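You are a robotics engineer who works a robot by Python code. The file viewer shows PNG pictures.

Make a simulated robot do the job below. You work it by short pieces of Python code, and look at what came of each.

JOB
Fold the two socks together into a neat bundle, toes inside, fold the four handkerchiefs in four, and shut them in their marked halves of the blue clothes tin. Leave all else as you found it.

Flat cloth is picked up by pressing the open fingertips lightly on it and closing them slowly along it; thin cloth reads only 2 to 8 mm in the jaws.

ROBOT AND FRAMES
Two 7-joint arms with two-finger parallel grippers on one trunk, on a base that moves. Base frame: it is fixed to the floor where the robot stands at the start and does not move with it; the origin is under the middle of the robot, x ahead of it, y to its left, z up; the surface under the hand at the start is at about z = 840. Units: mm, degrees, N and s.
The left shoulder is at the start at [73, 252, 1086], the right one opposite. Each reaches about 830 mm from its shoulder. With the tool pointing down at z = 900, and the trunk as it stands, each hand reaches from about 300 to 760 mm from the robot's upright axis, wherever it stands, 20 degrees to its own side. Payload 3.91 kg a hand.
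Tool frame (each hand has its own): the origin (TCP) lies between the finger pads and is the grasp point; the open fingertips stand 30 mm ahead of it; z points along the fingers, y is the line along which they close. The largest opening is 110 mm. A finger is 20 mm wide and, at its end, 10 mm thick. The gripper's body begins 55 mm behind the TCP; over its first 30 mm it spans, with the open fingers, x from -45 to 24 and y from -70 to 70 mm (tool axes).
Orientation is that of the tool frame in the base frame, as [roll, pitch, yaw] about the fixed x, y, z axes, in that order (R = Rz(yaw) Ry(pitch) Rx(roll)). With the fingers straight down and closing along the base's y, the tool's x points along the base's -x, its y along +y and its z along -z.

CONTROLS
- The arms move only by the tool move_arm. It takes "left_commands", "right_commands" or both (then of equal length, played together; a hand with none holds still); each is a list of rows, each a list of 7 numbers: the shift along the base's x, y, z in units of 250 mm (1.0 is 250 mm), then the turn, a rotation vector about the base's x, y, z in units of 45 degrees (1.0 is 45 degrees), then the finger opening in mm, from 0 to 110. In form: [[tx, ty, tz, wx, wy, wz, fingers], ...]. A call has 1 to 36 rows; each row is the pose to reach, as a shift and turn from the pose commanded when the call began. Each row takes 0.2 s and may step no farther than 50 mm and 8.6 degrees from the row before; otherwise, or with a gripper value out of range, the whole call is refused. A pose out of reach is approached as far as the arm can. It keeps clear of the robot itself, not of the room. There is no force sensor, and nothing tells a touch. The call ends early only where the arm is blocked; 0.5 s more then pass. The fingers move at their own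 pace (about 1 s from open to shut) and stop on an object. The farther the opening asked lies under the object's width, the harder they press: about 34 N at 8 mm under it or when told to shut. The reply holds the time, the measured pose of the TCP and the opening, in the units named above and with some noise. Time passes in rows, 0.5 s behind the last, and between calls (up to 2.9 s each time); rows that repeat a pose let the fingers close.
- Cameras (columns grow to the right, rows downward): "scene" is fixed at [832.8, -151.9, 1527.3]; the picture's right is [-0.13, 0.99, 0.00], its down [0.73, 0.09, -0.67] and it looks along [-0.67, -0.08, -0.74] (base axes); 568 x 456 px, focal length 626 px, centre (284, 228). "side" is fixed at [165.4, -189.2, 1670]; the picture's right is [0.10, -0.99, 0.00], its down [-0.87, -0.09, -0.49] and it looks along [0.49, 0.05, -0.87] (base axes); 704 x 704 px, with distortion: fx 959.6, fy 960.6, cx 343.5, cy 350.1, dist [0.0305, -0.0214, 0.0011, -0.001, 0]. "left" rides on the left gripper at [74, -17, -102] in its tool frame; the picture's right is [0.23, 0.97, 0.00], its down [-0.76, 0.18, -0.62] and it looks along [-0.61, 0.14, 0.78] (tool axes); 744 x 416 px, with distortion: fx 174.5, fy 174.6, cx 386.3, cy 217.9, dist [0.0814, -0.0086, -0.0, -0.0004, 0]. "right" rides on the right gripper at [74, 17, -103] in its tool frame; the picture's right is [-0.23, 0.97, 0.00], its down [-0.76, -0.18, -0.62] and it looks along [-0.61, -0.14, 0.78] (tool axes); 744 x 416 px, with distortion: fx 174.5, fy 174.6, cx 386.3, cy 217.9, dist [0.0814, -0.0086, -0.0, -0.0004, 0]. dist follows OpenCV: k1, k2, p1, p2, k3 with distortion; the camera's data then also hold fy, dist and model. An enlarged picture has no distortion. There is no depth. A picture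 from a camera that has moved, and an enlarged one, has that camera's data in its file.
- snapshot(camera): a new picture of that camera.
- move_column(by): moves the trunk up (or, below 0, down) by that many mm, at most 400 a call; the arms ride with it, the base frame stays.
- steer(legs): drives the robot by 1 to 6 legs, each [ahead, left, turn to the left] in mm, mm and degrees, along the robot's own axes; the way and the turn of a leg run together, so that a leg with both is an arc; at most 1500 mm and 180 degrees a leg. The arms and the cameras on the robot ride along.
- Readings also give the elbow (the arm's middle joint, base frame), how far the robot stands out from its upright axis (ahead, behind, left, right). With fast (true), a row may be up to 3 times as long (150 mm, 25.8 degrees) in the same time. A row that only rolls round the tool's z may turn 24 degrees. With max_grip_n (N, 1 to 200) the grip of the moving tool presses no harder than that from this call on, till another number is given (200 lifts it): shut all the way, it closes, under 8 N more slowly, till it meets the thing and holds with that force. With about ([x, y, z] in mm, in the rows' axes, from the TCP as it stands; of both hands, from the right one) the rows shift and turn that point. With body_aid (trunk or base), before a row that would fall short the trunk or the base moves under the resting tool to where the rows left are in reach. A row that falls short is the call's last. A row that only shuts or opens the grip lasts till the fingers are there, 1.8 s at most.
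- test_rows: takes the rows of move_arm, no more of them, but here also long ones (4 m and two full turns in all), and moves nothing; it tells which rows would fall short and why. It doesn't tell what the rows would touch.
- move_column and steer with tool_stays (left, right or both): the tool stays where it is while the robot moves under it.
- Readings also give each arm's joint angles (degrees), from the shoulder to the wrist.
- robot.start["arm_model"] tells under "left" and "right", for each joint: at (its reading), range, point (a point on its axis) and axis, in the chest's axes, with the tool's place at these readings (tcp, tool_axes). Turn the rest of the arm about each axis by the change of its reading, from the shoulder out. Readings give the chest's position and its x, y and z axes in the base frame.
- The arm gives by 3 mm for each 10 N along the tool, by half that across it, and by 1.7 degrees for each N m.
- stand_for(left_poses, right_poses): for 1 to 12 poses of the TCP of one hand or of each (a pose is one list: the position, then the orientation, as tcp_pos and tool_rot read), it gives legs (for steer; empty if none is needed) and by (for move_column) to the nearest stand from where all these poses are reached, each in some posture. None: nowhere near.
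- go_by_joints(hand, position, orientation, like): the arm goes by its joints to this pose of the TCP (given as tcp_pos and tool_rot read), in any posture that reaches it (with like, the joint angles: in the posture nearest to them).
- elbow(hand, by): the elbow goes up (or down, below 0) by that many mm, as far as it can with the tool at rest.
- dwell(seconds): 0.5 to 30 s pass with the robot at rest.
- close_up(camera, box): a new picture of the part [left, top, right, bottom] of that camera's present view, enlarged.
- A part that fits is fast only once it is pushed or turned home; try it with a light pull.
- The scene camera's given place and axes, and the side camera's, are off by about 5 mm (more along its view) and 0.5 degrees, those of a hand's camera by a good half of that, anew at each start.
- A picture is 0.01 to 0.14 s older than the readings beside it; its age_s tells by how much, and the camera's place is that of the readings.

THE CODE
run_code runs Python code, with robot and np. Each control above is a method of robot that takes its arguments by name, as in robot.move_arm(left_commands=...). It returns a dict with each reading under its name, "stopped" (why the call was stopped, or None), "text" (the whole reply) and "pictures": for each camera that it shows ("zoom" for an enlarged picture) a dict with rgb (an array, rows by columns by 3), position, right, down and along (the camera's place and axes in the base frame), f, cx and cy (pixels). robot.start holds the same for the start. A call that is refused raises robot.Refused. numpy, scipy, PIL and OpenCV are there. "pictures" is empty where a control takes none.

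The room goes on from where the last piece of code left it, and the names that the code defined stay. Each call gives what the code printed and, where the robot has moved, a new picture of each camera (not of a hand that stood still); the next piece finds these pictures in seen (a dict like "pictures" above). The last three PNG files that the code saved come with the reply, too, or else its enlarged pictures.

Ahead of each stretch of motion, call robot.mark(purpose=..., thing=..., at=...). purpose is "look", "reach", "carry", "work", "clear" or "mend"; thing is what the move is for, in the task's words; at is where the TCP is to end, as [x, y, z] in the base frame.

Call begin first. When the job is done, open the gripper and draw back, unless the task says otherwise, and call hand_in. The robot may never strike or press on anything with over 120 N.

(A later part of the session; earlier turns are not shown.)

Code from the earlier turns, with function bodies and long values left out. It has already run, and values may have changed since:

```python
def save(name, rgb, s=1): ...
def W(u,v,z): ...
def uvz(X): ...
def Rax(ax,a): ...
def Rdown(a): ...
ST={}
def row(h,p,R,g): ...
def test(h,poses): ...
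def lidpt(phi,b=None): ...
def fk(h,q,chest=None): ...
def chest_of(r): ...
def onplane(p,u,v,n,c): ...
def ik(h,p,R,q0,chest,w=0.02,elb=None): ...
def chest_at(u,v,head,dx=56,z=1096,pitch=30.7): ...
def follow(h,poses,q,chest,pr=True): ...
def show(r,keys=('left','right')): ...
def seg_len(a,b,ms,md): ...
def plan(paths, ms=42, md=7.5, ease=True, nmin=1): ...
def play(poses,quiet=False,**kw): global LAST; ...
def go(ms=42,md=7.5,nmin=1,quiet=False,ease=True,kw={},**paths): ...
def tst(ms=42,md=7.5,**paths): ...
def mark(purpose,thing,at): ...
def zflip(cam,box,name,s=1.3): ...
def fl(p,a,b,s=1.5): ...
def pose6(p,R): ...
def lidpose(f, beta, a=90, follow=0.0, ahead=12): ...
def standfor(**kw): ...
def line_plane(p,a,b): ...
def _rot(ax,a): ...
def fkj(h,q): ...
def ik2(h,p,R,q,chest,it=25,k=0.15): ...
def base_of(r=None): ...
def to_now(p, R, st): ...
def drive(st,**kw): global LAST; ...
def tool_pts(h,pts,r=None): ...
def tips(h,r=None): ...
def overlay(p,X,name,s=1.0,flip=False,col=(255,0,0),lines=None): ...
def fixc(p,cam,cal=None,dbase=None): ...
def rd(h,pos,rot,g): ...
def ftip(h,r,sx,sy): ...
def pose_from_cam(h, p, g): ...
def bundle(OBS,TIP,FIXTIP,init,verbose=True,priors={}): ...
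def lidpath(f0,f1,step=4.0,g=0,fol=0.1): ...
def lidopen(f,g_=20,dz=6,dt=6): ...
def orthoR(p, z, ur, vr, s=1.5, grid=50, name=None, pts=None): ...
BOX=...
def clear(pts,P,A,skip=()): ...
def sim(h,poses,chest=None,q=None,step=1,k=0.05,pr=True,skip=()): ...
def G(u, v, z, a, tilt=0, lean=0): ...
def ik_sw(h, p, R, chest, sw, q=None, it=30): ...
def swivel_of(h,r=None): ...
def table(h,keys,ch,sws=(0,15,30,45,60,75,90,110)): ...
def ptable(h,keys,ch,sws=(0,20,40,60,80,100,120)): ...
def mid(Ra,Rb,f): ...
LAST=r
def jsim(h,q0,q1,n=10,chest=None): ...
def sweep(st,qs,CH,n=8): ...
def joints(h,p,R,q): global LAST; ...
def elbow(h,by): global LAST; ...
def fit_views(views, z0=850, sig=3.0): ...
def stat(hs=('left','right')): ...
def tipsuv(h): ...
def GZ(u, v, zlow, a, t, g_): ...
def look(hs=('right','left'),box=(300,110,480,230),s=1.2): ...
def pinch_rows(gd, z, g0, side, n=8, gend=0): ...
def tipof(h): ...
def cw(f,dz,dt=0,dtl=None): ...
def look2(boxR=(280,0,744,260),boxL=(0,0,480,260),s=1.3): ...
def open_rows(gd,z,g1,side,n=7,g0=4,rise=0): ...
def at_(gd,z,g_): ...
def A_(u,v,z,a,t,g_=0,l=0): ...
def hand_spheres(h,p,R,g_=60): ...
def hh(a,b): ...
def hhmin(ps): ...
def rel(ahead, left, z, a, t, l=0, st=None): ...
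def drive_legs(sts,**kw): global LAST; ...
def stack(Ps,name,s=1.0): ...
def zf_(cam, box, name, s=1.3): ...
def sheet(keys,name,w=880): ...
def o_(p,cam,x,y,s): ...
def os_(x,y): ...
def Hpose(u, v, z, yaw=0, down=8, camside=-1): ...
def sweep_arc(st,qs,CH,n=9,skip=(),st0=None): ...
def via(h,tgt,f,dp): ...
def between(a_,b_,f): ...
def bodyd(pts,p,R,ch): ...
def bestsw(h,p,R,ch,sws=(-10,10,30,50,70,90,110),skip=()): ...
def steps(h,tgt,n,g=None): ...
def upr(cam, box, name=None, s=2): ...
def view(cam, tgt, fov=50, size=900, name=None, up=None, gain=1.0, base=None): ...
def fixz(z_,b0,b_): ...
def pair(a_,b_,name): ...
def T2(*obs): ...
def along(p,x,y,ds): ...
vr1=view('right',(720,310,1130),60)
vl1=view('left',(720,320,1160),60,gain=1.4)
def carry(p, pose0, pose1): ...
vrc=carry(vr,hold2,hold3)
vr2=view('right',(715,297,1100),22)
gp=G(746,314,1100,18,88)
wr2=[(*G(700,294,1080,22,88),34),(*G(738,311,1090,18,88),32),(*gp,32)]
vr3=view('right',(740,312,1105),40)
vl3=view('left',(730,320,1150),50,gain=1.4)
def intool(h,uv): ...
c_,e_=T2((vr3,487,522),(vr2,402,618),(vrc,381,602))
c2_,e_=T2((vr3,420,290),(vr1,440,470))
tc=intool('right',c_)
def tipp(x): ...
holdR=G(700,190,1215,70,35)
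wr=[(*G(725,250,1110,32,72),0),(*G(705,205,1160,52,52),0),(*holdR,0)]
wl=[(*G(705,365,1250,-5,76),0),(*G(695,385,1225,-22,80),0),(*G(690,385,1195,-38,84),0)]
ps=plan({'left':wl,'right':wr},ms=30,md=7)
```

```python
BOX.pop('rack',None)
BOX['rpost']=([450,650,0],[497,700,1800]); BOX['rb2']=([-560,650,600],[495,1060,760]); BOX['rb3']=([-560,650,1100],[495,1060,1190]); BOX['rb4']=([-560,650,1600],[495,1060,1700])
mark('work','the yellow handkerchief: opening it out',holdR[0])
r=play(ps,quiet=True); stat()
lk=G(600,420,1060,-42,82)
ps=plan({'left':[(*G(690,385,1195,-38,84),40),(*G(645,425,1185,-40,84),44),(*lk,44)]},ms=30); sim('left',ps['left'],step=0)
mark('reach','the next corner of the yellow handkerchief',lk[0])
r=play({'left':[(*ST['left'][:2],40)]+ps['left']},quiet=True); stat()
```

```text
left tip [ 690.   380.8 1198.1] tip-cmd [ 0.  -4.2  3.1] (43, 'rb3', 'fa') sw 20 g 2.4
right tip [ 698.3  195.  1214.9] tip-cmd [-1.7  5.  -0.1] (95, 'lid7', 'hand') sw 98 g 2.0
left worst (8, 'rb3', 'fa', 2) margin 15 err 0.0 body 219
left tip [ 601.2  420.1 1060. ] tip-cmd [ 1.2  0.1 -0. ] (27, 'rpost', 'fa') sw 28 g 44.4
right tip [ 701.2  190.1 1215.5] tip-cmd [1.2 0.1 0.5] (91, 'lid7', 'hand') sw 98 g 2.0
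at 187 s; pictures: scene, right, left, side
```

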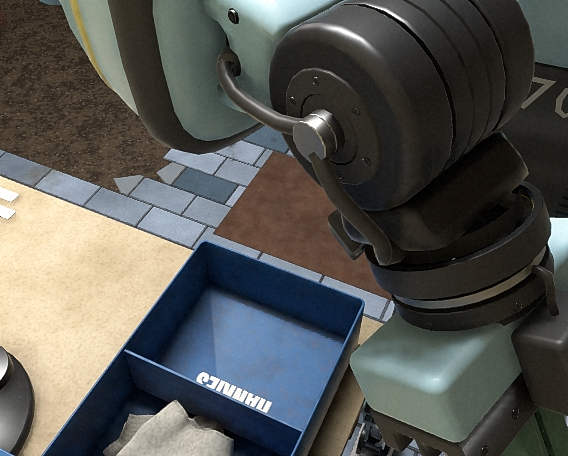

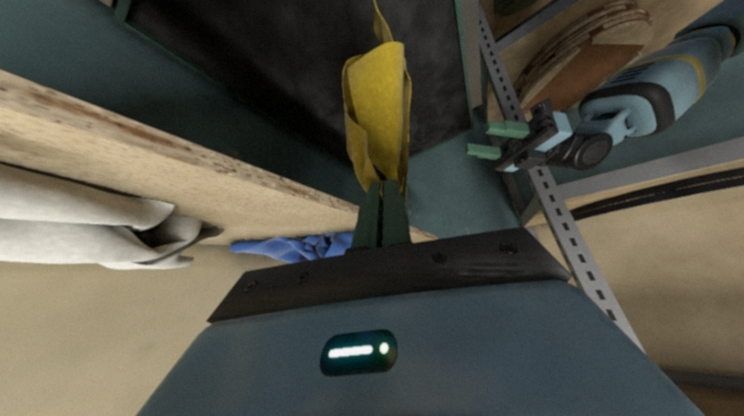

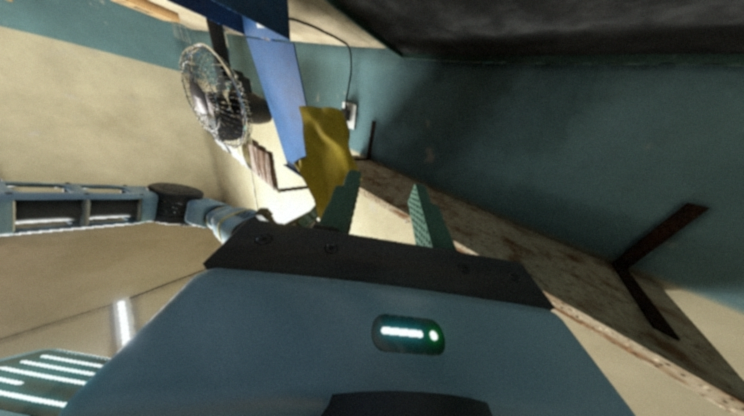

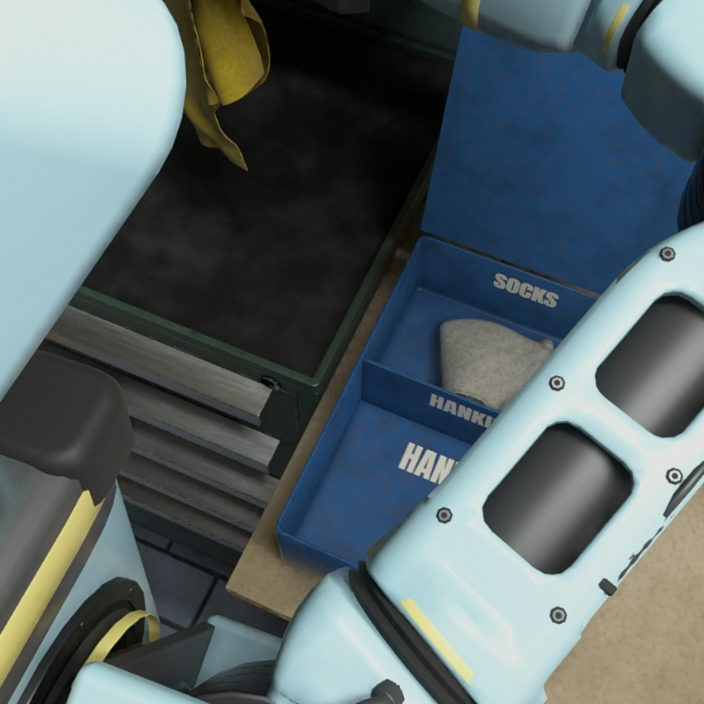

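```python
vl=view('left',(700,215,1080),55,size=800,gain=1.4); vr=view('right',(700,215,1080),55,size=800,gain=1.2); vs=view('side',(700,215,1060),20,size=800,gain=1.4)
save('a.png',np.hstack([vl['rgb'],vr['rgb']])); save('b.png',vs['rgb'])
```

```text
at 188 s; pictures: a.png, b.png
```

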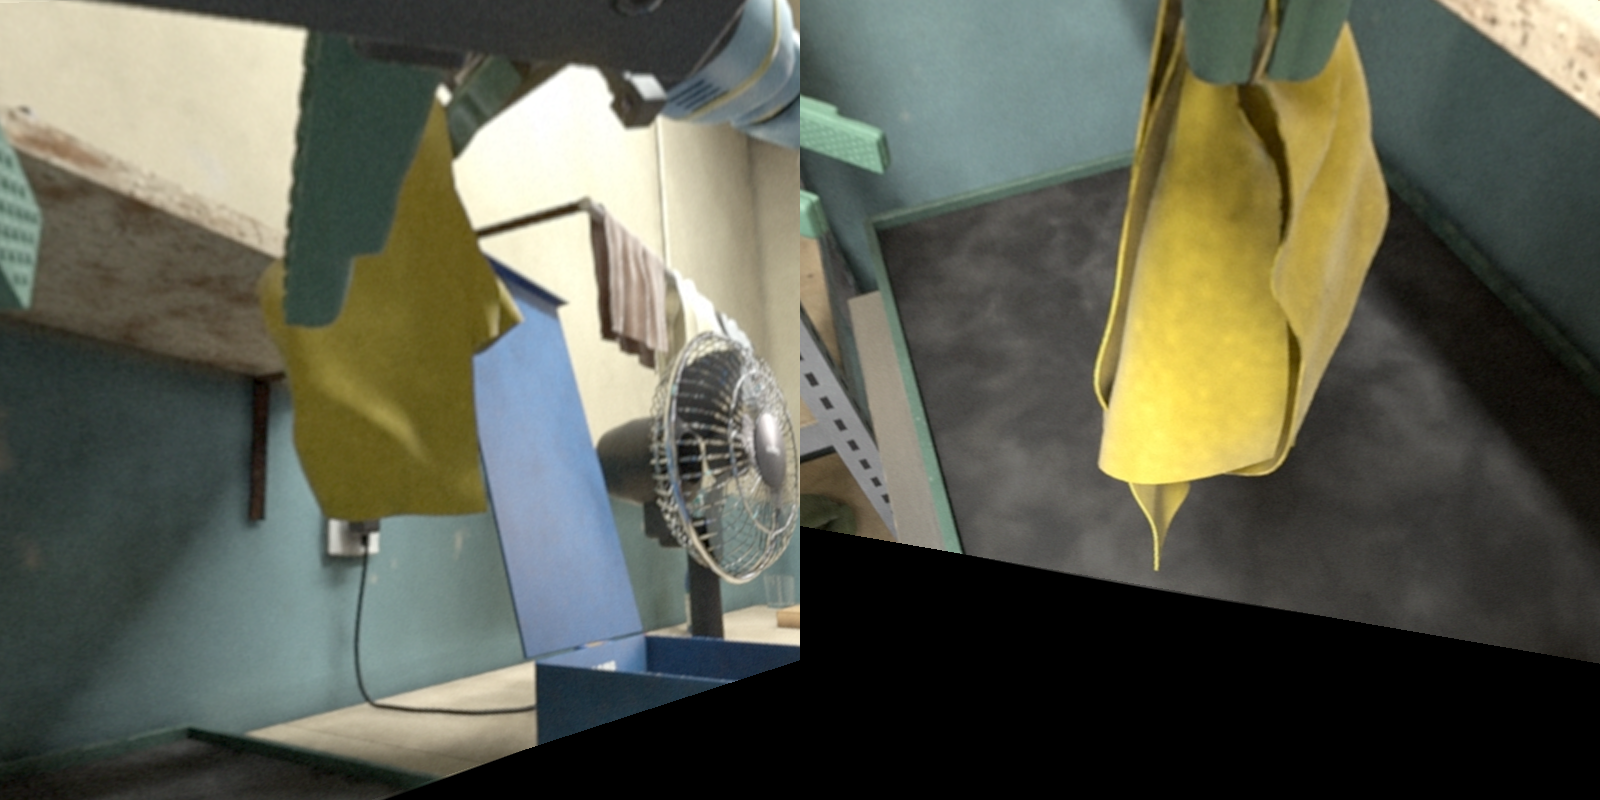

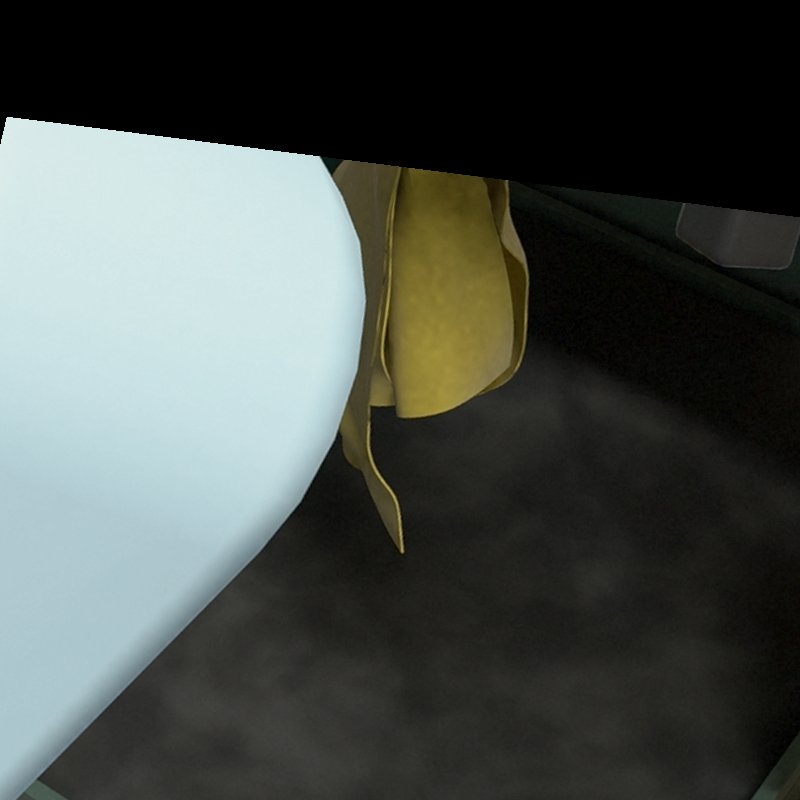

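```python
gR_=tipp(ST['right'])
for nm,obs in {'corner':[(vl,487,513),(vs,403,553),(vr,357,570)],'bl':[(vl,325,518),(vs,352,466)],'c?':[(vl,475,353),(vs,392,395),(vr,308,408)],'fold':[(vl,521,318),(vs,400,417),(vr,300,467)],'edge':[(vl,478,440),(vs,370,430)]}.items():
    c_,e_=T2(*obs); print(nm,c_,e_,round(np.linalg.norm(c_-gR_)))
```

```text
corner [ 668.5  189.  1024.5] [1.7, 3.7, 3.3] 193
bl [ 707.4  245.1 1014.8] [11.7, 11.7] 208
c? [ 667.   199.3 1102.8] [1.7, 4.4, 5.6] 117
fold [ 652.5  178.6 1118.1] [2.8, 4.0, 3.6] 109
edge [ 669.   205.7 1064.2] [8.0, 8.0] 155
at 188 s; pictures: none, as the robot has not moved
```

```python
vr2=view('right',(700,205,1170),45,size=800,gain=1.3); vl2=view('left',(690,205,1130),28,size=800,gain=1.8)
save('a.png',np.hstack([vl2['rgb'],vr2['rgb']]))
```

```text
at 188 s; pictures: a.png
```

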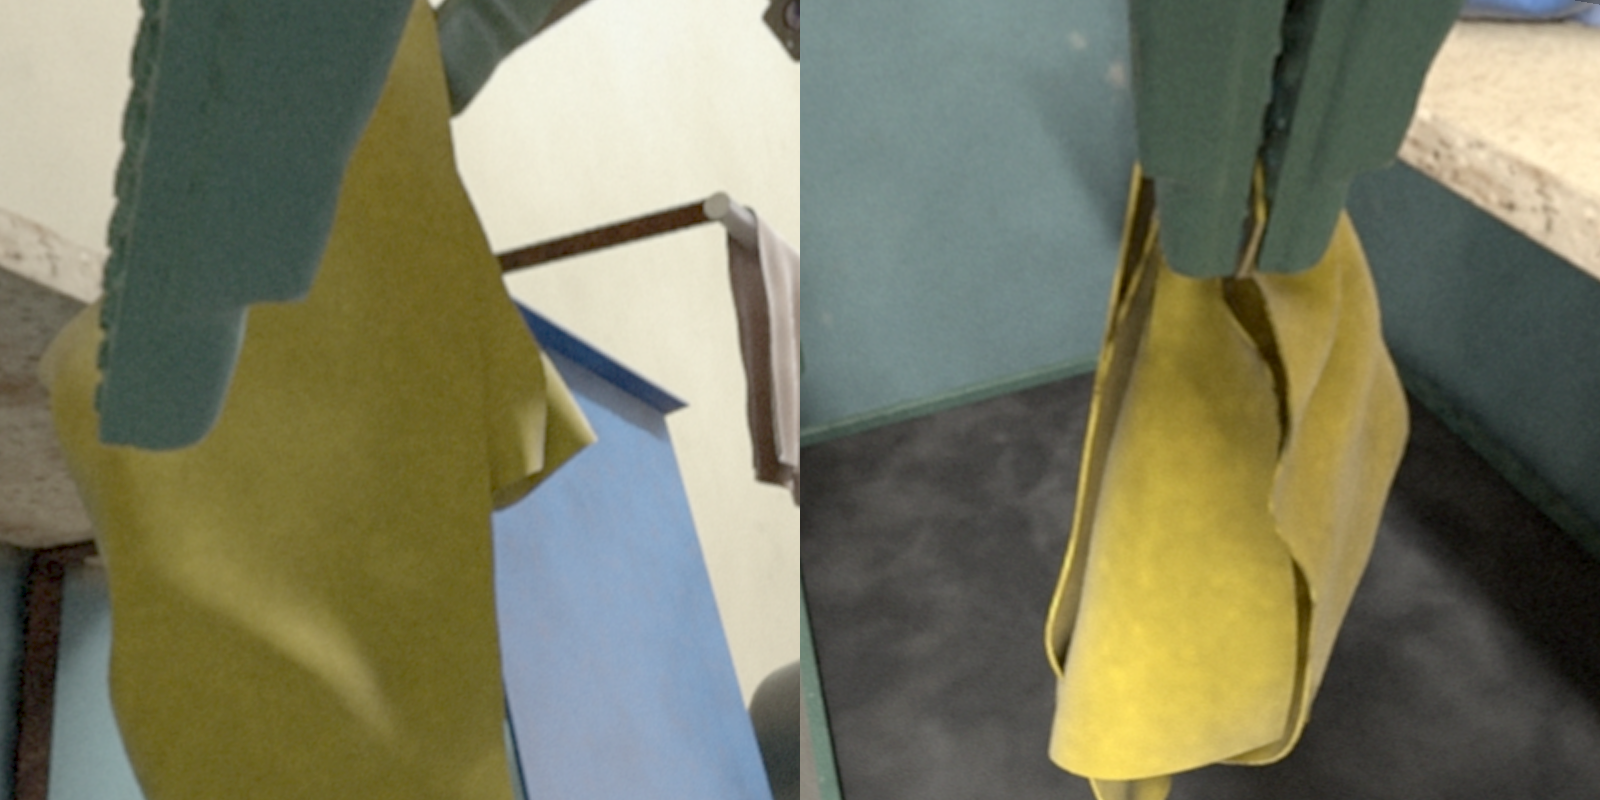

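```python
holdR0=(ST['right'][0].copy(),ST['right'][1])
holdR=G(700,215,1200,5,14)
lk2=G(590,330,1010,-28,80)
ps=plan({'left':[(*lk2,40)],'right':[(*holdR,0)]},ms=30,md=7); print(len(ps['left']))
def chk(ps,lim=15,pr=True):
    ok=True
    for h_ in ps:
        ch=chest_of(LAST); q=np.array(LAST[h_+'_joint angles'],float); w_=(1e9,);mm_=99;ee_=0;bb_=999
        for i,x in enumerate(ps[h_]):
            q,e,mg,d,pts=ik2(h_,x[0],x[1],q,ch,it=10,k=0.05); c=clear(pts,x[0],x[1].as_matrix()); w_=min(w_,c+(i,)); mm_=min(mm_,mg); ee_=max(ee_,e); bb_=min(bb_,d)
        if pr: print(h_,'clear',w_,'margin',round(mm_),'err',round(ee_,1),'body',round(bb_),'q',q.round(0),'elb',uvz(pts[3]).round(0))
        ok&=w_[0]>lim and ee_<3
    n=len(next(iter(ps.values()))); hs=[hh((ps['left'][i] if 'left' in ps else ST['left'])[:2],(ps['right'][i] if 'right' in ps else ST['right'])[:2]) for i in range(n)]
    if pr: print('rows',n,'hand-hand',min(hs))
    return ok and min(hs)>12
if chk(ps):
    mark('work','the yellow handkerchief: opening it out',holdR[0])
    r=play(ps,quiet=True); stat()
```

```text
11
left clear (34, 'rb3', 'fa', 0) margin 9 err 0.0 body 93 q [-10.   3.  -2. 135.  43. -47. -36.] elb [112. 426. 933.]
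right clear (94, 'lid7', 'hand', 0) margin 29 err 0.0 body 181 q [ 129.    6. -108.   77.  111.  -79.   66.] elb [ 513.  -67. 1425.]
rows 11 hand-hand 217
left tip [ 590.7  329.8 1009.7] tip-cmd [ 0.7 -0.2 -0.3] (137, 'cab', 'hand') sw 3 g 40.5
right tip [ 700.6  215.4 1200. ] tip-cmd [0.6 0.4 0. ] (136, 'wshelf', 'hand') sw 119 g 2.0
at 191 s; pictures: scene, right, left, side
```

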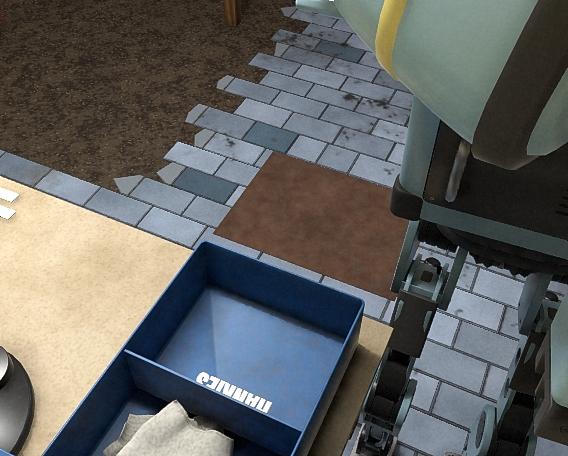

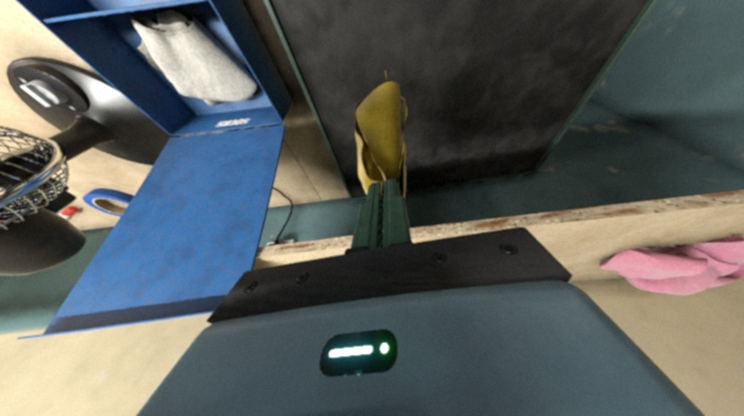

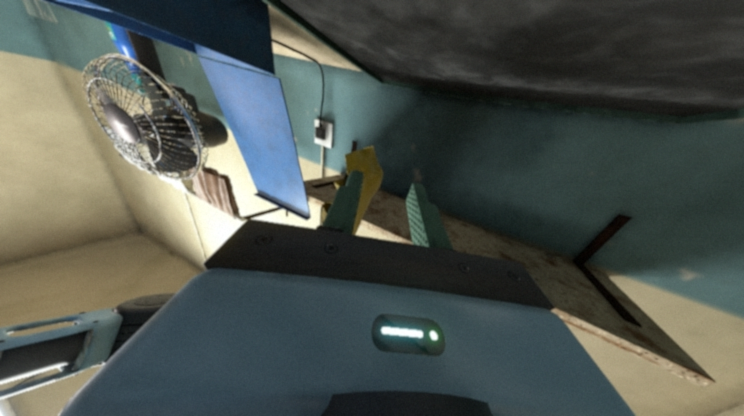

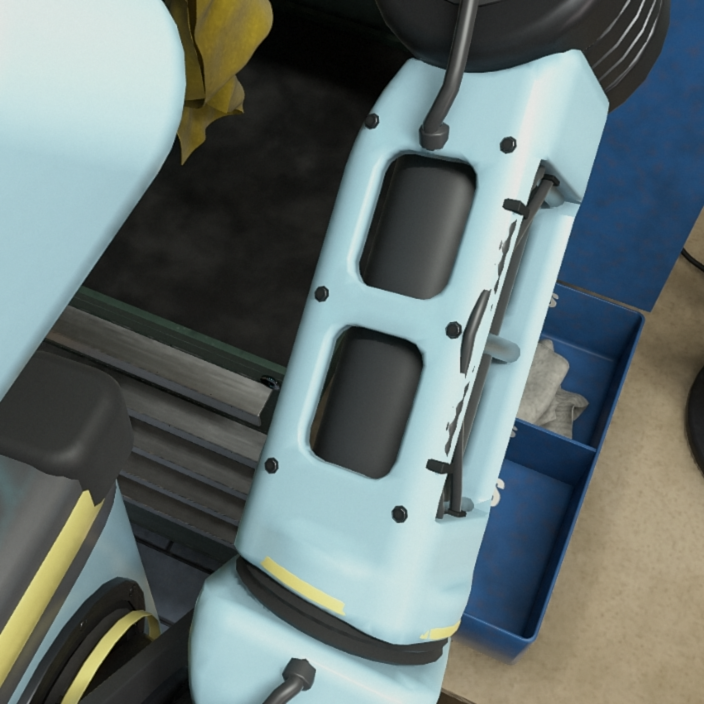

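```python
vl=view('left',(700,225,1060),35,size=800,gain=1.6); vr=view('right',(700,222,1130),45,size=800,gain=1.4,up=(1,0,0)); vs=view('side',(700,215,1040),12,size=800,gain=1.6)
save('a.png',np.hstack([vl['rgb'],vr['rgb']])); save('b.png',vs['rgb'])
```

```text
at 191 s; pictures: a.png, b.png
```

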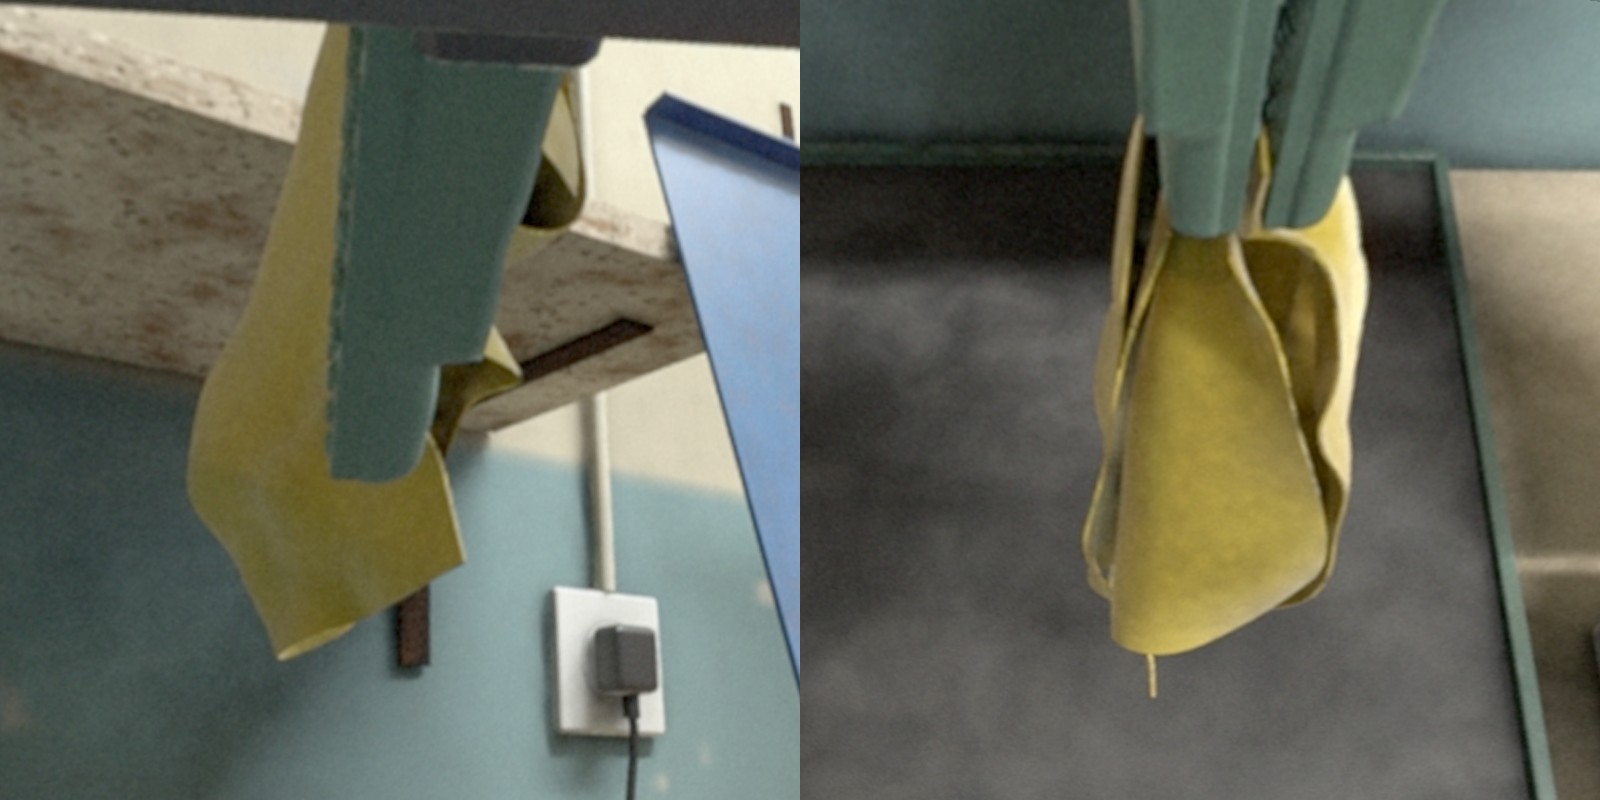

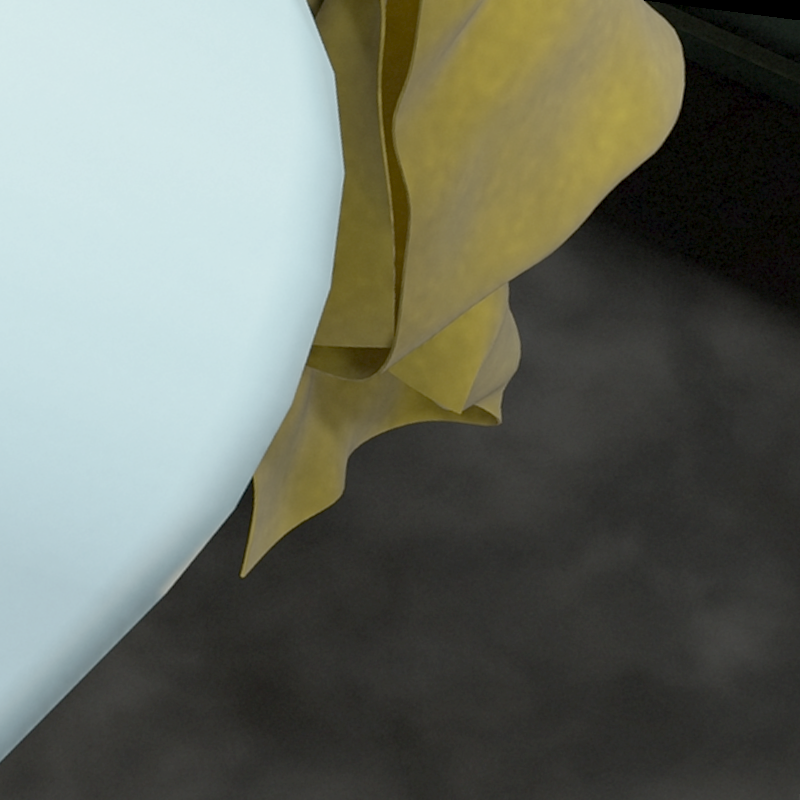

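```python
gR_=tipp(ST['right'])
for nm,obs in {'corner':[(vl,466,562),(vs,243,577),(vr,353,697)],'corner ls':[(vl,466,562),(vs,243,577)],'b1':[(vl,355,623),(vs,343,492)],'b2':[(vl,280,658),(vs,500,424)],'up':[(vl,440,450),(vs,254,478)],'c4':[(vl,523,378),(vs,462,413)],'loop':[(vl,560,228),(vs,375,377),(vr,500,603)],'inner':[(vs,390,347),(vr,525,545)]}.items():
    c_,e_=T2(*obs); print(nm,c_,e_,round(np.linalg.norm(c_-gR_)))
```

```text
corner [ 661.9  232.6 1010. ] [2.6, 4.8, 3.2] 195
corner ls [ 659.6  231.7 1010.1] [3.4, 3.4] 195
b1 [ 699.9  233.3 1002.5] [4.1, 4.1] 198
b2 [746.9 223.  997.5] [9.0, 9.0] 208
up [ 666.9  233.3 1035.6] [3.0, 3.0] 169
c4 [ 688.1  192.  1065.6] [4.1, 4.1] 137
loop [ 664.8  198.1 1095.1] [4.4, 5.2, 1.5] 112
inner [ 675.3  194.3 1094.9] [5.6, 5.6] 110
at 191 s; pictures: none, as the robot has not moved
```

```python
gp=G(682,230,1017,-16,86)
wl=[(*G(630,250,1015,-18,84),36),(*gp,32)]
ps=plan({'left':wl},ms=25)
if chk(ps):
    mark('reach','the next corner of the yellow handkerchief',gp[0])
    r=play(ps,quiet=True); stat(['left'])
    vl3=view('left',(675,232,1020),40,size=800,gain=1.5); vs3=view('side',(680,225,1030),12,size=800,gain=1.6); pair(vl3,vs3,'a.png')
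```

```text
left clear (93, 'cab', 'hand', 6) margin 6 err 0.0 body 0 q [ -1. -17. -16. 117.   9. -30. -26.] elb [177. 313. 942.]
rows 7 hand-hand 159
left tip [ 683.3  229.7 1016.2] tip-cmd [ 1.3 -0.3 -0.8] (93, 'cab', 'hand') sw -1 g 36.0
at 195 s; pictures: scene, left, side, a.png
```

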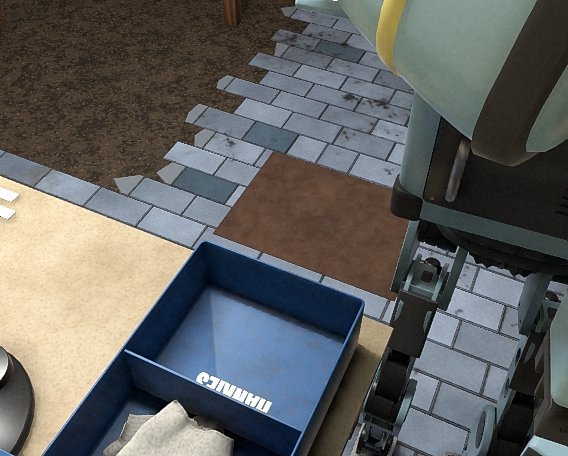

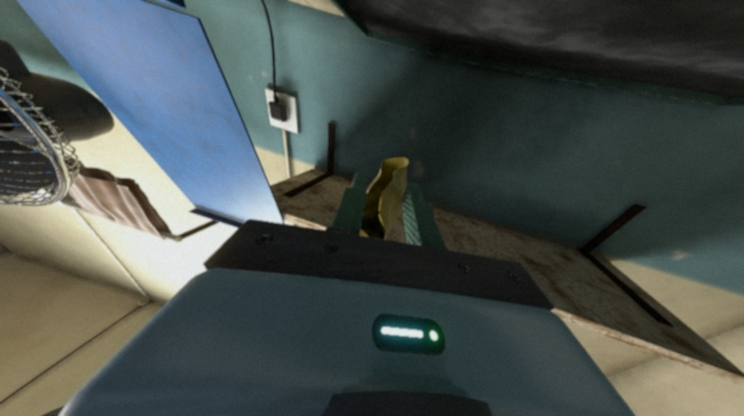

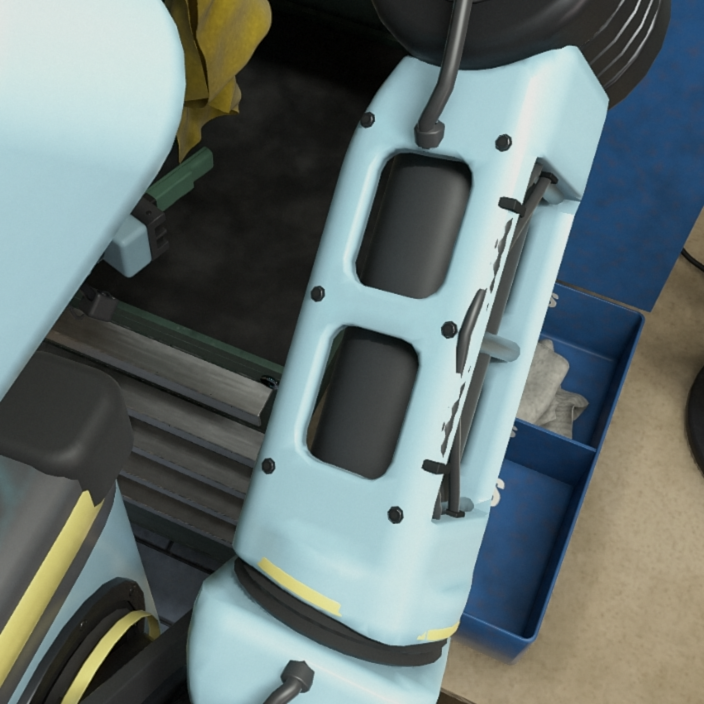

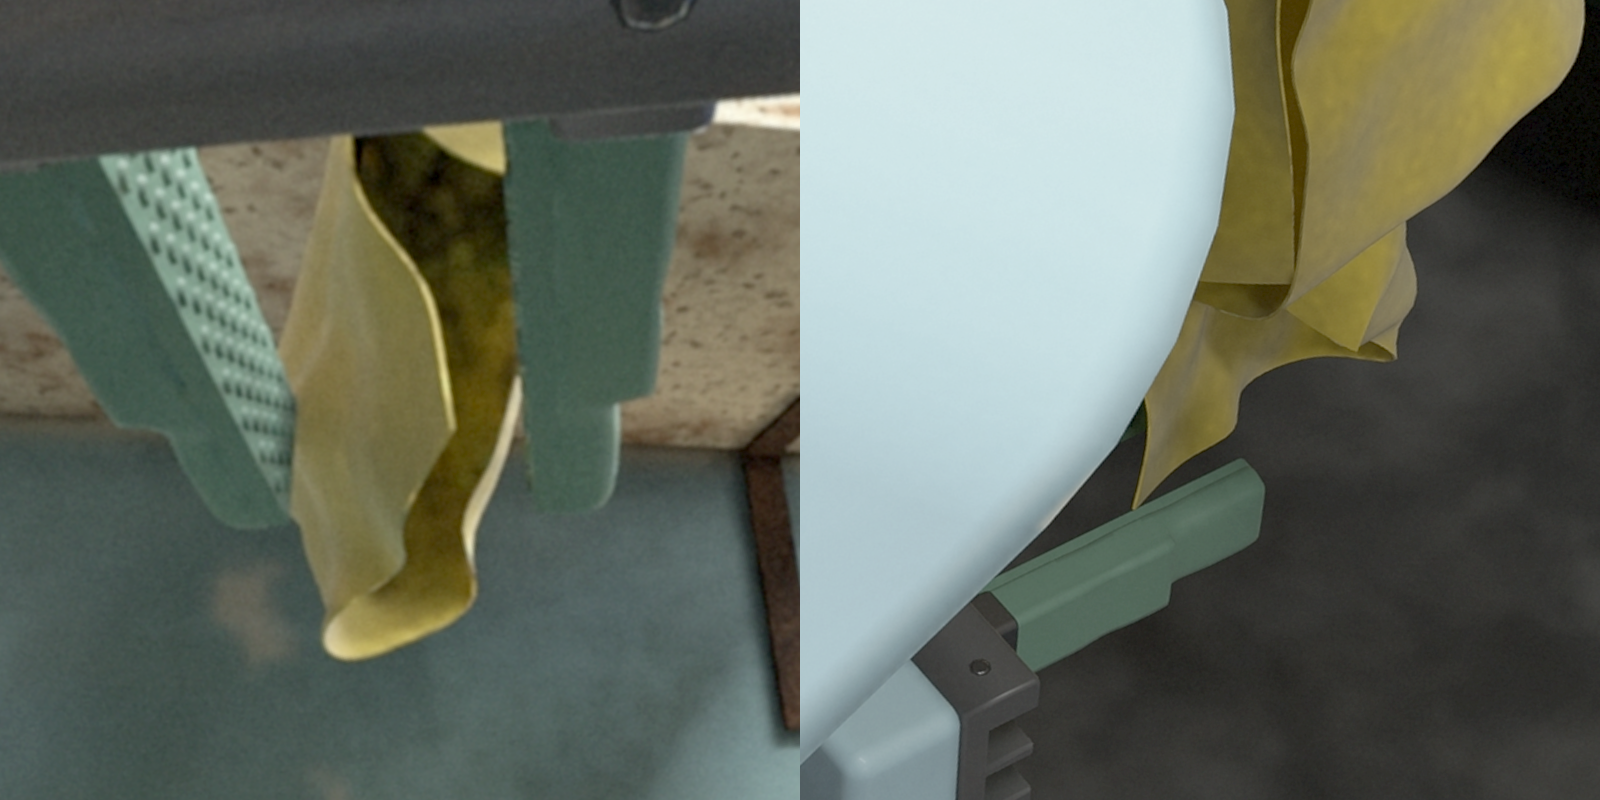

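```python
c_,e_=T2((vl3,454,430),(vs3,335,510)); tc=intool('left',c_); print(c_,e_,tc)
c2_,e_=T2((vl3,454,430),(vl,466,562)); print(c2_,e_,intool('left',c2_))
if -4<tc[0]<16 and 0<tc[2]<18:
    r=play({'left':[(*gp,0)]},quiet=True); stat(['left'])
hl=G(700,400,1130,-35,55); hr=G(700,205,1130,30,45)
wl=[(*G(690,330,1050,-25,72),0),(*hl,0)]; wr=[(*G(700,200,1170,18,30),0),(*hr,0)]
ps=plan({'left':wl,'right':wr},ms=25,md=6); print([round(np.linalg.norm(tipp(a_)-tipp(b_))) for a_,b_ in zip(ps['left'],ps['right'])]); print(chk(ps))
```

```text
[ 659.5  227.8 1008.5] [0.1, 0.1] [ 9.9 -8.3  9.6]
[ 673.9  224.7 1015.5] [0.1, 0.1] [ 1.9 -7.3 23.8]
left tip [ 683.6  229.9 1016.6] tip-cmd [ 1.6 -0.1 -0.4] (93, 'cab', 'hand') sw -1 g 1.7
[179, 172, 168, 169, 174, 174, 171, 173, 180, 189, 195]
left clear (-34, 'rb3', 'ua', 10) margin 18 err 0.0 body 80 q [ 44.  41. -19. 119.  60. -75.   4.] elb [ 347.  640. 1070.]
right clear (124, 'lid5', 'hand', 10) margin 28 err 0.0 body 183 q [ 127.   20. -119.  113.   60.  -48.   86.] elb [ 515. -152. 1408.]
rows 11 hand-hand 98
False
at 197 s; pictures: scene, left, side
```

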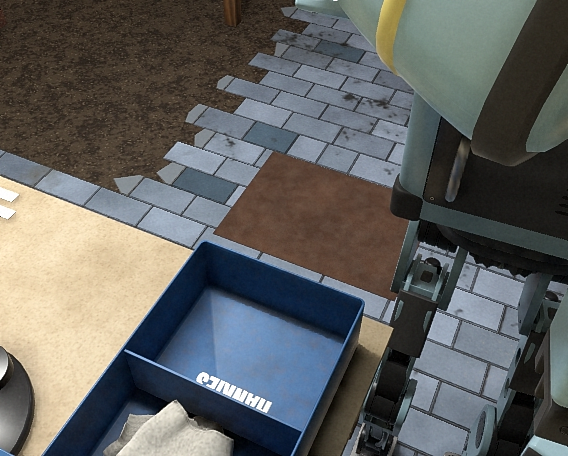

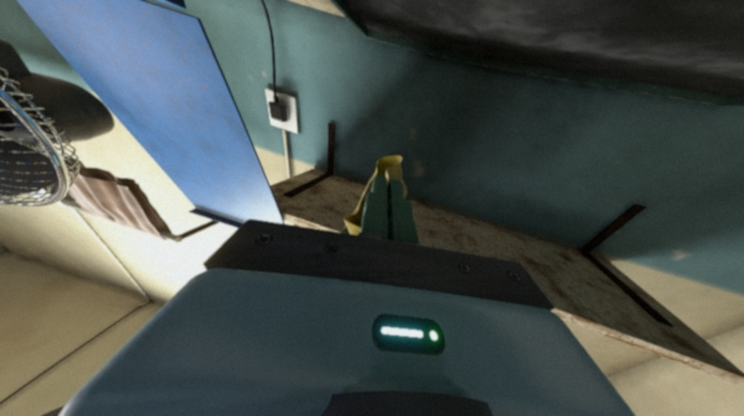

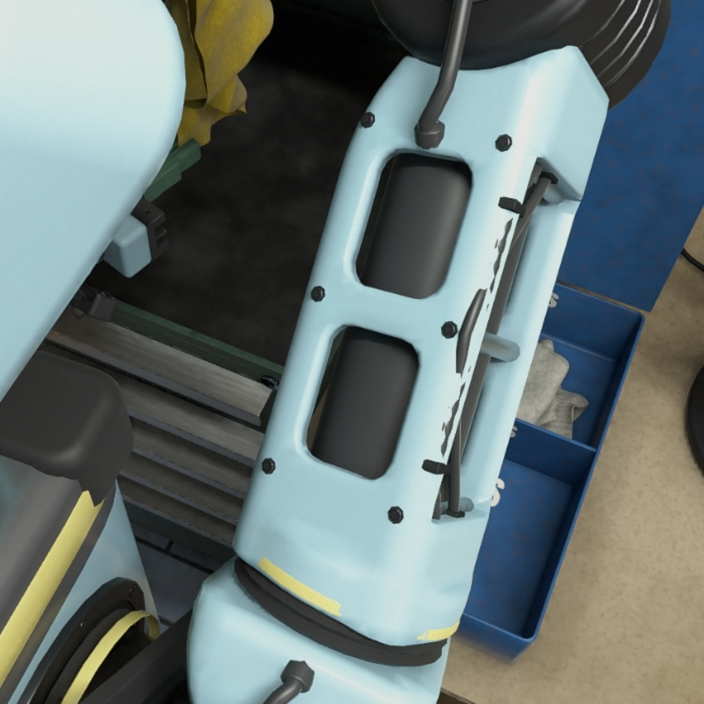

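```python
print(uvz(LAST['left_elbow']),LAST['left_joint angles'],swivel_of('left'))
hl=G(700,345,1110,-25,60); hr=G(700,155,1110,35,40)
wl=[(*G(690,295,1045,-20,74),0),(*hl,0)]; wr=[(*G(700,170,1165,20,28),0),(*hr,0)]
ps=plan({'left':wl,'right':wr},ms=25,md=6); print([round(np.linalg.norm(tipp(a_)-tipp(b_))) for a_,b_ in zip(ps['left'],ps['right'])]); print(chk(ps))
ptable('left',[hl],chest_of(LAST),sws=(-10,0,10,20,30,40))
```

```text
[205.6 402.4 926.1] [5.9, -0.4, -27.5, 116.7, -14.4, -30.6, 12.2] -1.1762248136368683
[177, 168, 167, 172, 167, 171, 182, 190]
left clear (77, 'rb3', 'ua', 7) margin 16 err 0.0 body 79 q [ 36.  23. -18. 126.  33. -81.  10.] elb [ 349.  549. 1000.]
right clear (82, 'lid5', 'hand', 7) margin 28 err 0.0 body 187 q [ 125.   29. -119.  115.   67.  -45.   69.] elb [ 508. -205. 1387.]
rows 8 hand-hand 92
True
[ 676.  356. 1125.] | 147wsh j2:  13 | 147wsh j4:  18 | 132rb3 j4:  18 | 105rpo j4:  18 |  69rb3 j4:  18 |  23rb3 j4:  18
at 197 s; pictures: none, as the robot has not moved
```

```python
mark('work','the yellow handkerchief: spreading it',hl[0])
r=play(ps,quiet=True); stat()
vl=view('left',(700,250,1040),70,size=800,gain=1.3); vr=view('right',(700,250,1040),70,size=800,gain=1.3); pair(vl,vr,'a.png')
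```

```text
left tip [ 701.3  345.7 1110.4] tip-cmd [1.3 0.7 0.4] (78, 'rpost', 'ua') sw 27 g 1.9
right tip [ 701.1  155.  1109.6] tip-cmd [ 1.1 -0.  -0.4] (81, 'lid5', 'hand') sw 117 g 2.0
at 200 s; pictures: scene, right, left, side, a.png
```

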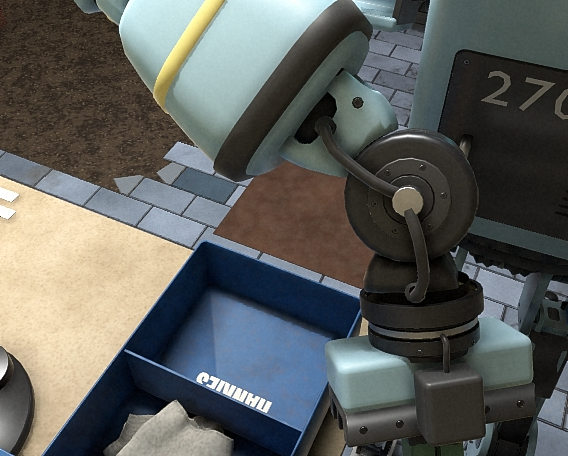

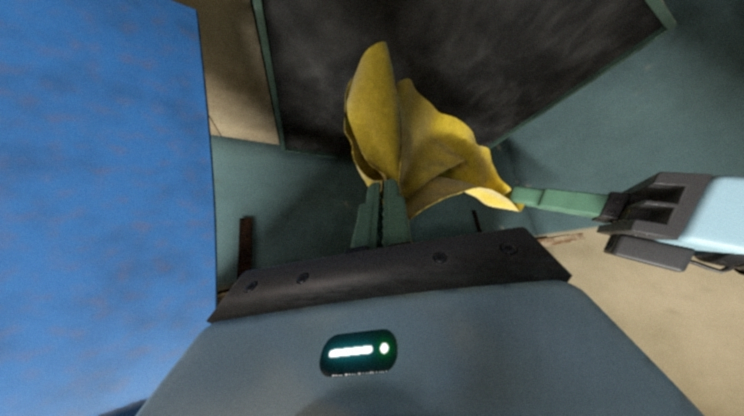

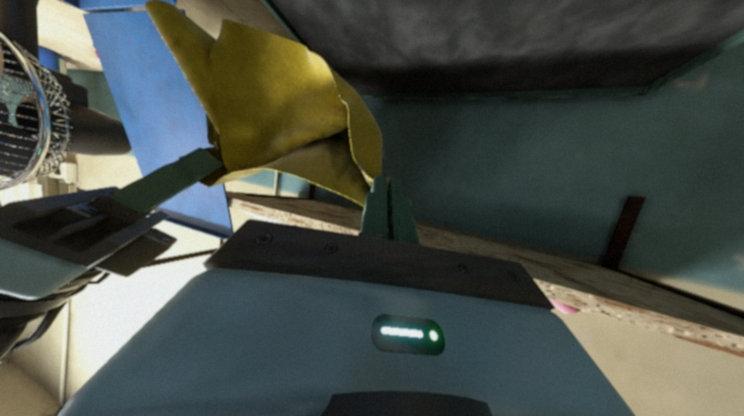

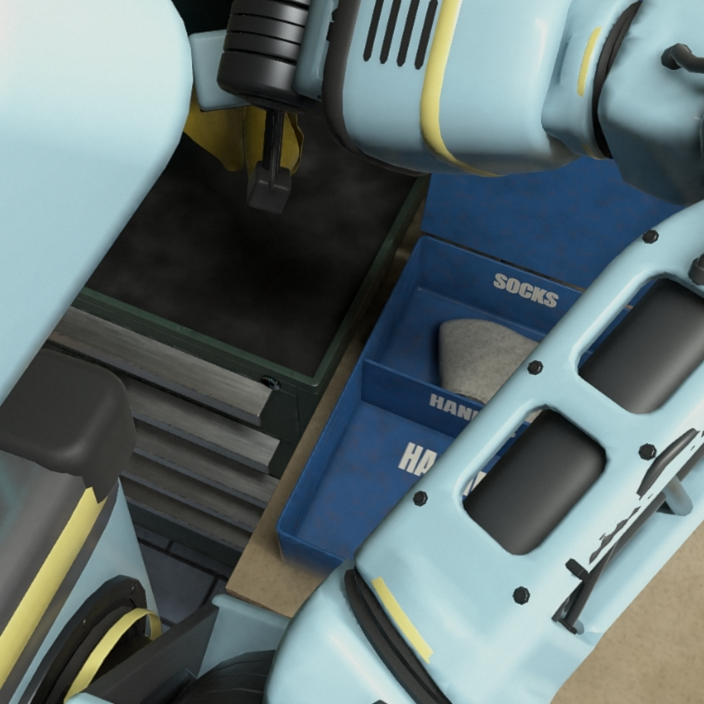

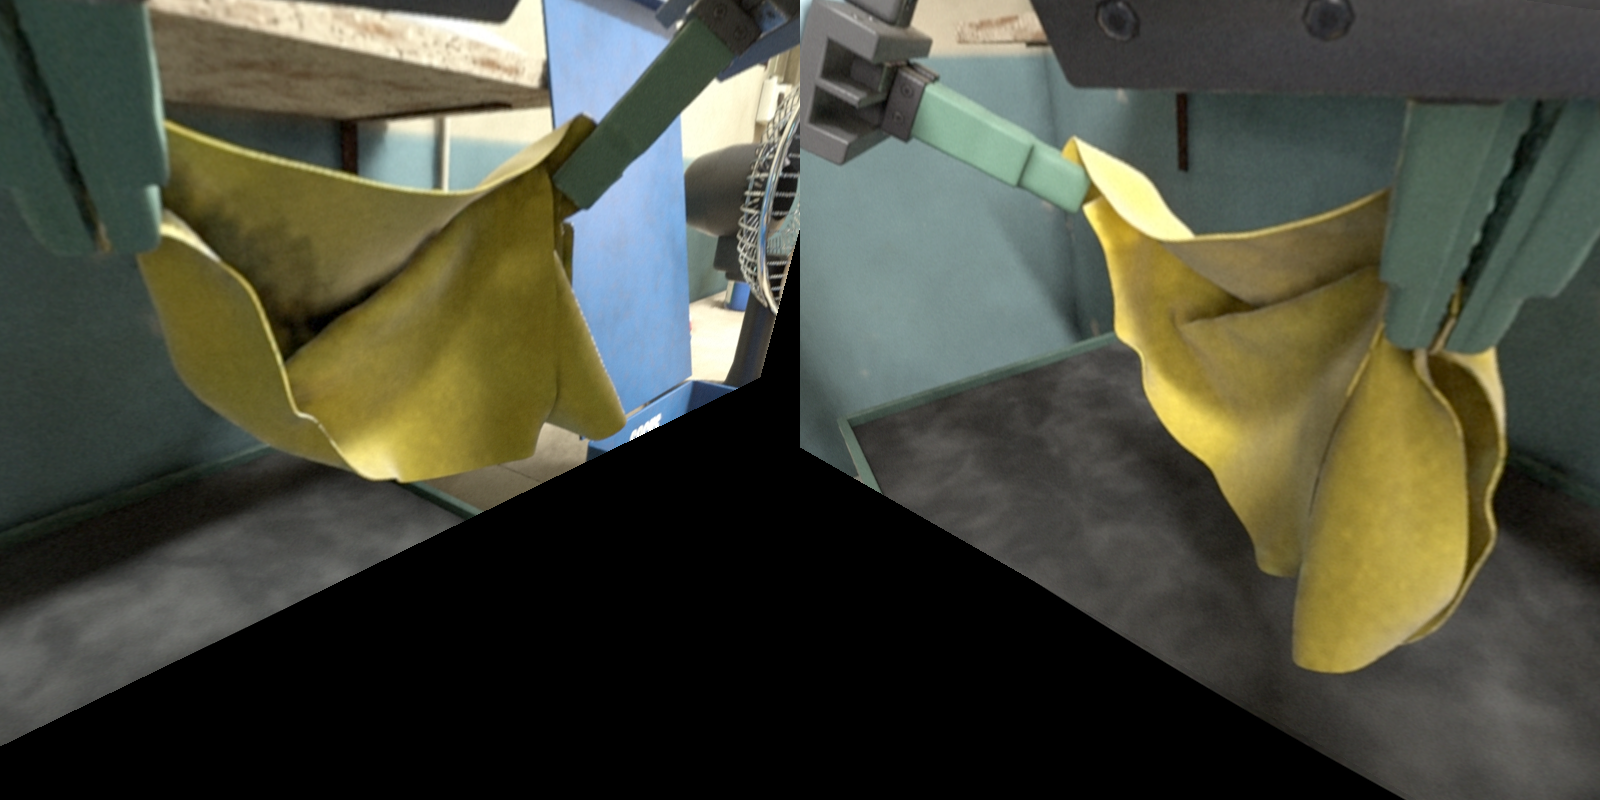

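```python
for cand in [G(700,320,1240,-50,40,-45),G(710,320,1240,-40,55,-40),G(715,320,1235,-20,65,-25),G(710,320,1240,-70,20,-60)]:
    print(uvz(cand[1].apply([0,0,100])).round(),uvz(cand[1].apply([-100,0,0])).round())
    wl=[(*G(705,335,1170,-25,64),0),(*cand,0)]
    wr=[(*G(700,160,1170,35,40),0),(*G(610,130,1080,42,62),40)]
    ps=plan({'left':wl,'right':wr},ms=30,md=7); chk(ps)
```

```text
[ 83.  11. -54.] [ 49. -59.  64.]
left clear (33, 'rb3', 'ua', 8) margin 2 err 0.0 body 194 q [  82.   24.  -53.  122.   28. -112.   24.] elb [ 484.  552. 1189.]
right clear (87, 'lid5', 'hand', 0) margin 2 err 0.0 body 146 q [ 107.   47. -119.  142.    9.  -54.   93.] elb [ 487. -290. 1287.]
rows 9 hand-hand 96
[ 89.   9. -44.] [ 44. -37.  82.]
left clear (63, 'rpost', 'ua', 3) margin 4 err 0.0 body 194 q [  66.   14.  -40.  124.    7. -111.   20.] elb [ 472.  502. 1106.]
right clear (88, 'lid6', 'hand', 0) margin 2 err 0.0 body 146 q [ 107.   47. -118.  142.    9.  -54.   93.] elb [ 487. -290. 1286.]
rows 8 hand-hand 97
[ 92.  12. -38.] [ 40. -14.  91.]
left clear (67, 'rpost', 'ua', 2) margin 7 err 0.0 body 195 q [  60.    9.  -37.  124.   -4. -108.   26.] elb [ 459.  475. 1075.]
right clear (88, 'lid6', 'hand', 0) margin 2 err 0.0 body 146 q [ 107.   47. -118.  142.    9.  -54.   93.] elb [ 487. -290. 1286.]
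rows 8 hand-hand 97
[ 87.  14. -47.] [ 32. -88.  34.]
left clear (36, 'rb3', 'ua', 11) margin 4 err 0.0 body 197 q [  80.   23.  -54.  122.   21. -111.   -4.] elb [ 483.  549. 1179.]
right clear (88, 'lid6', 'hand', 0) margin 2 err 0.0 body 146 q [ 107.   47. -118.  142.    9.  -54.   93.] elb [ 487. -291. 1285.]
rows 12 hand-hand 95
at 200 s; pictures: none, as the robot has not moved
```

```python
holdL=G(715,320,1235,-35,62,-35)
mark('mend','the yellow handkerchief: a second layer was caught',holdL[0])
ps=plan({'left':[(*G(705,338,1170,-25,64),0)],'right':[(*G(700,155,1170,35,36),0)]},ms=30)
ps2={'left':[ps['left'][-1]]*3,'right':[(*ps['right'][-1][:2],g_) for g_ in (14,28,40)]}
if chk(ps): r=play({h_:ps[h_]+ps2[h_] for h_ in ps},quiet=True); stat()
ps=plan({'left':steps('left',holdL,2,0),'right':[(*G(665,115,1185,38,45),40),(*G(615,140,1060,45,70),40)]},ms=30)
if chk(ps): r=play(ps,quiet=True); stat()
```

```text
left clear (64, 'rpost', 'ua', 3) margin 17 err 0.0 body 215 q [ 43.  20. -17. 127.  34. -85.  12.] elb [ 384.  539. 1018.]
right clear (85, 'lid5', 'hand', 0) margin 29 err 0.0 body 210 q [ 132.   29. -115.  110.   86.  -50.   55.] elb [ 494. -202. 1418.]
rows 4 hand-hand 102
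left tip [ 706.   338.3 1169.2] tip-cmd [ 1.   0.3 -0.8] (64, 'rpost', 'ua') sw 26 g 1.9
right tip [ 700.4  155.2 1170.1] tip-cmd [0.4 0.2 0.1] (93, 'lid7', 'hand') sw 118 g 40.0
left clear (64, 'rpost', 'ua', 0) margin 10 err 0.0 body 198 q [  60.   13.  -36.  125.    2. -105.   21.] elb [ 456.  494. 1079.]
right clear (99, 'lid7', 'hand', 0) margin 6 err 0.0 body 157 q [  94.   49. -115.  138.  -10.  -50.   95.] elb [ 479. -299. 1232.]
rows 8 hand-hand 111
left tip [ 716.1  320.6 1234.2] tip-cmd [ 1.1  0.6 -0.8] (92, 'rpost', 'ua') sw 36 g 1.9
right tip [ 616.1  140.6 1060.4] tip-cmd [1.1 0.6 0.4] (106, 'tin', 'hand') sw 100 g 40.0
at 204 s; pictures: scene, right, left, side
```

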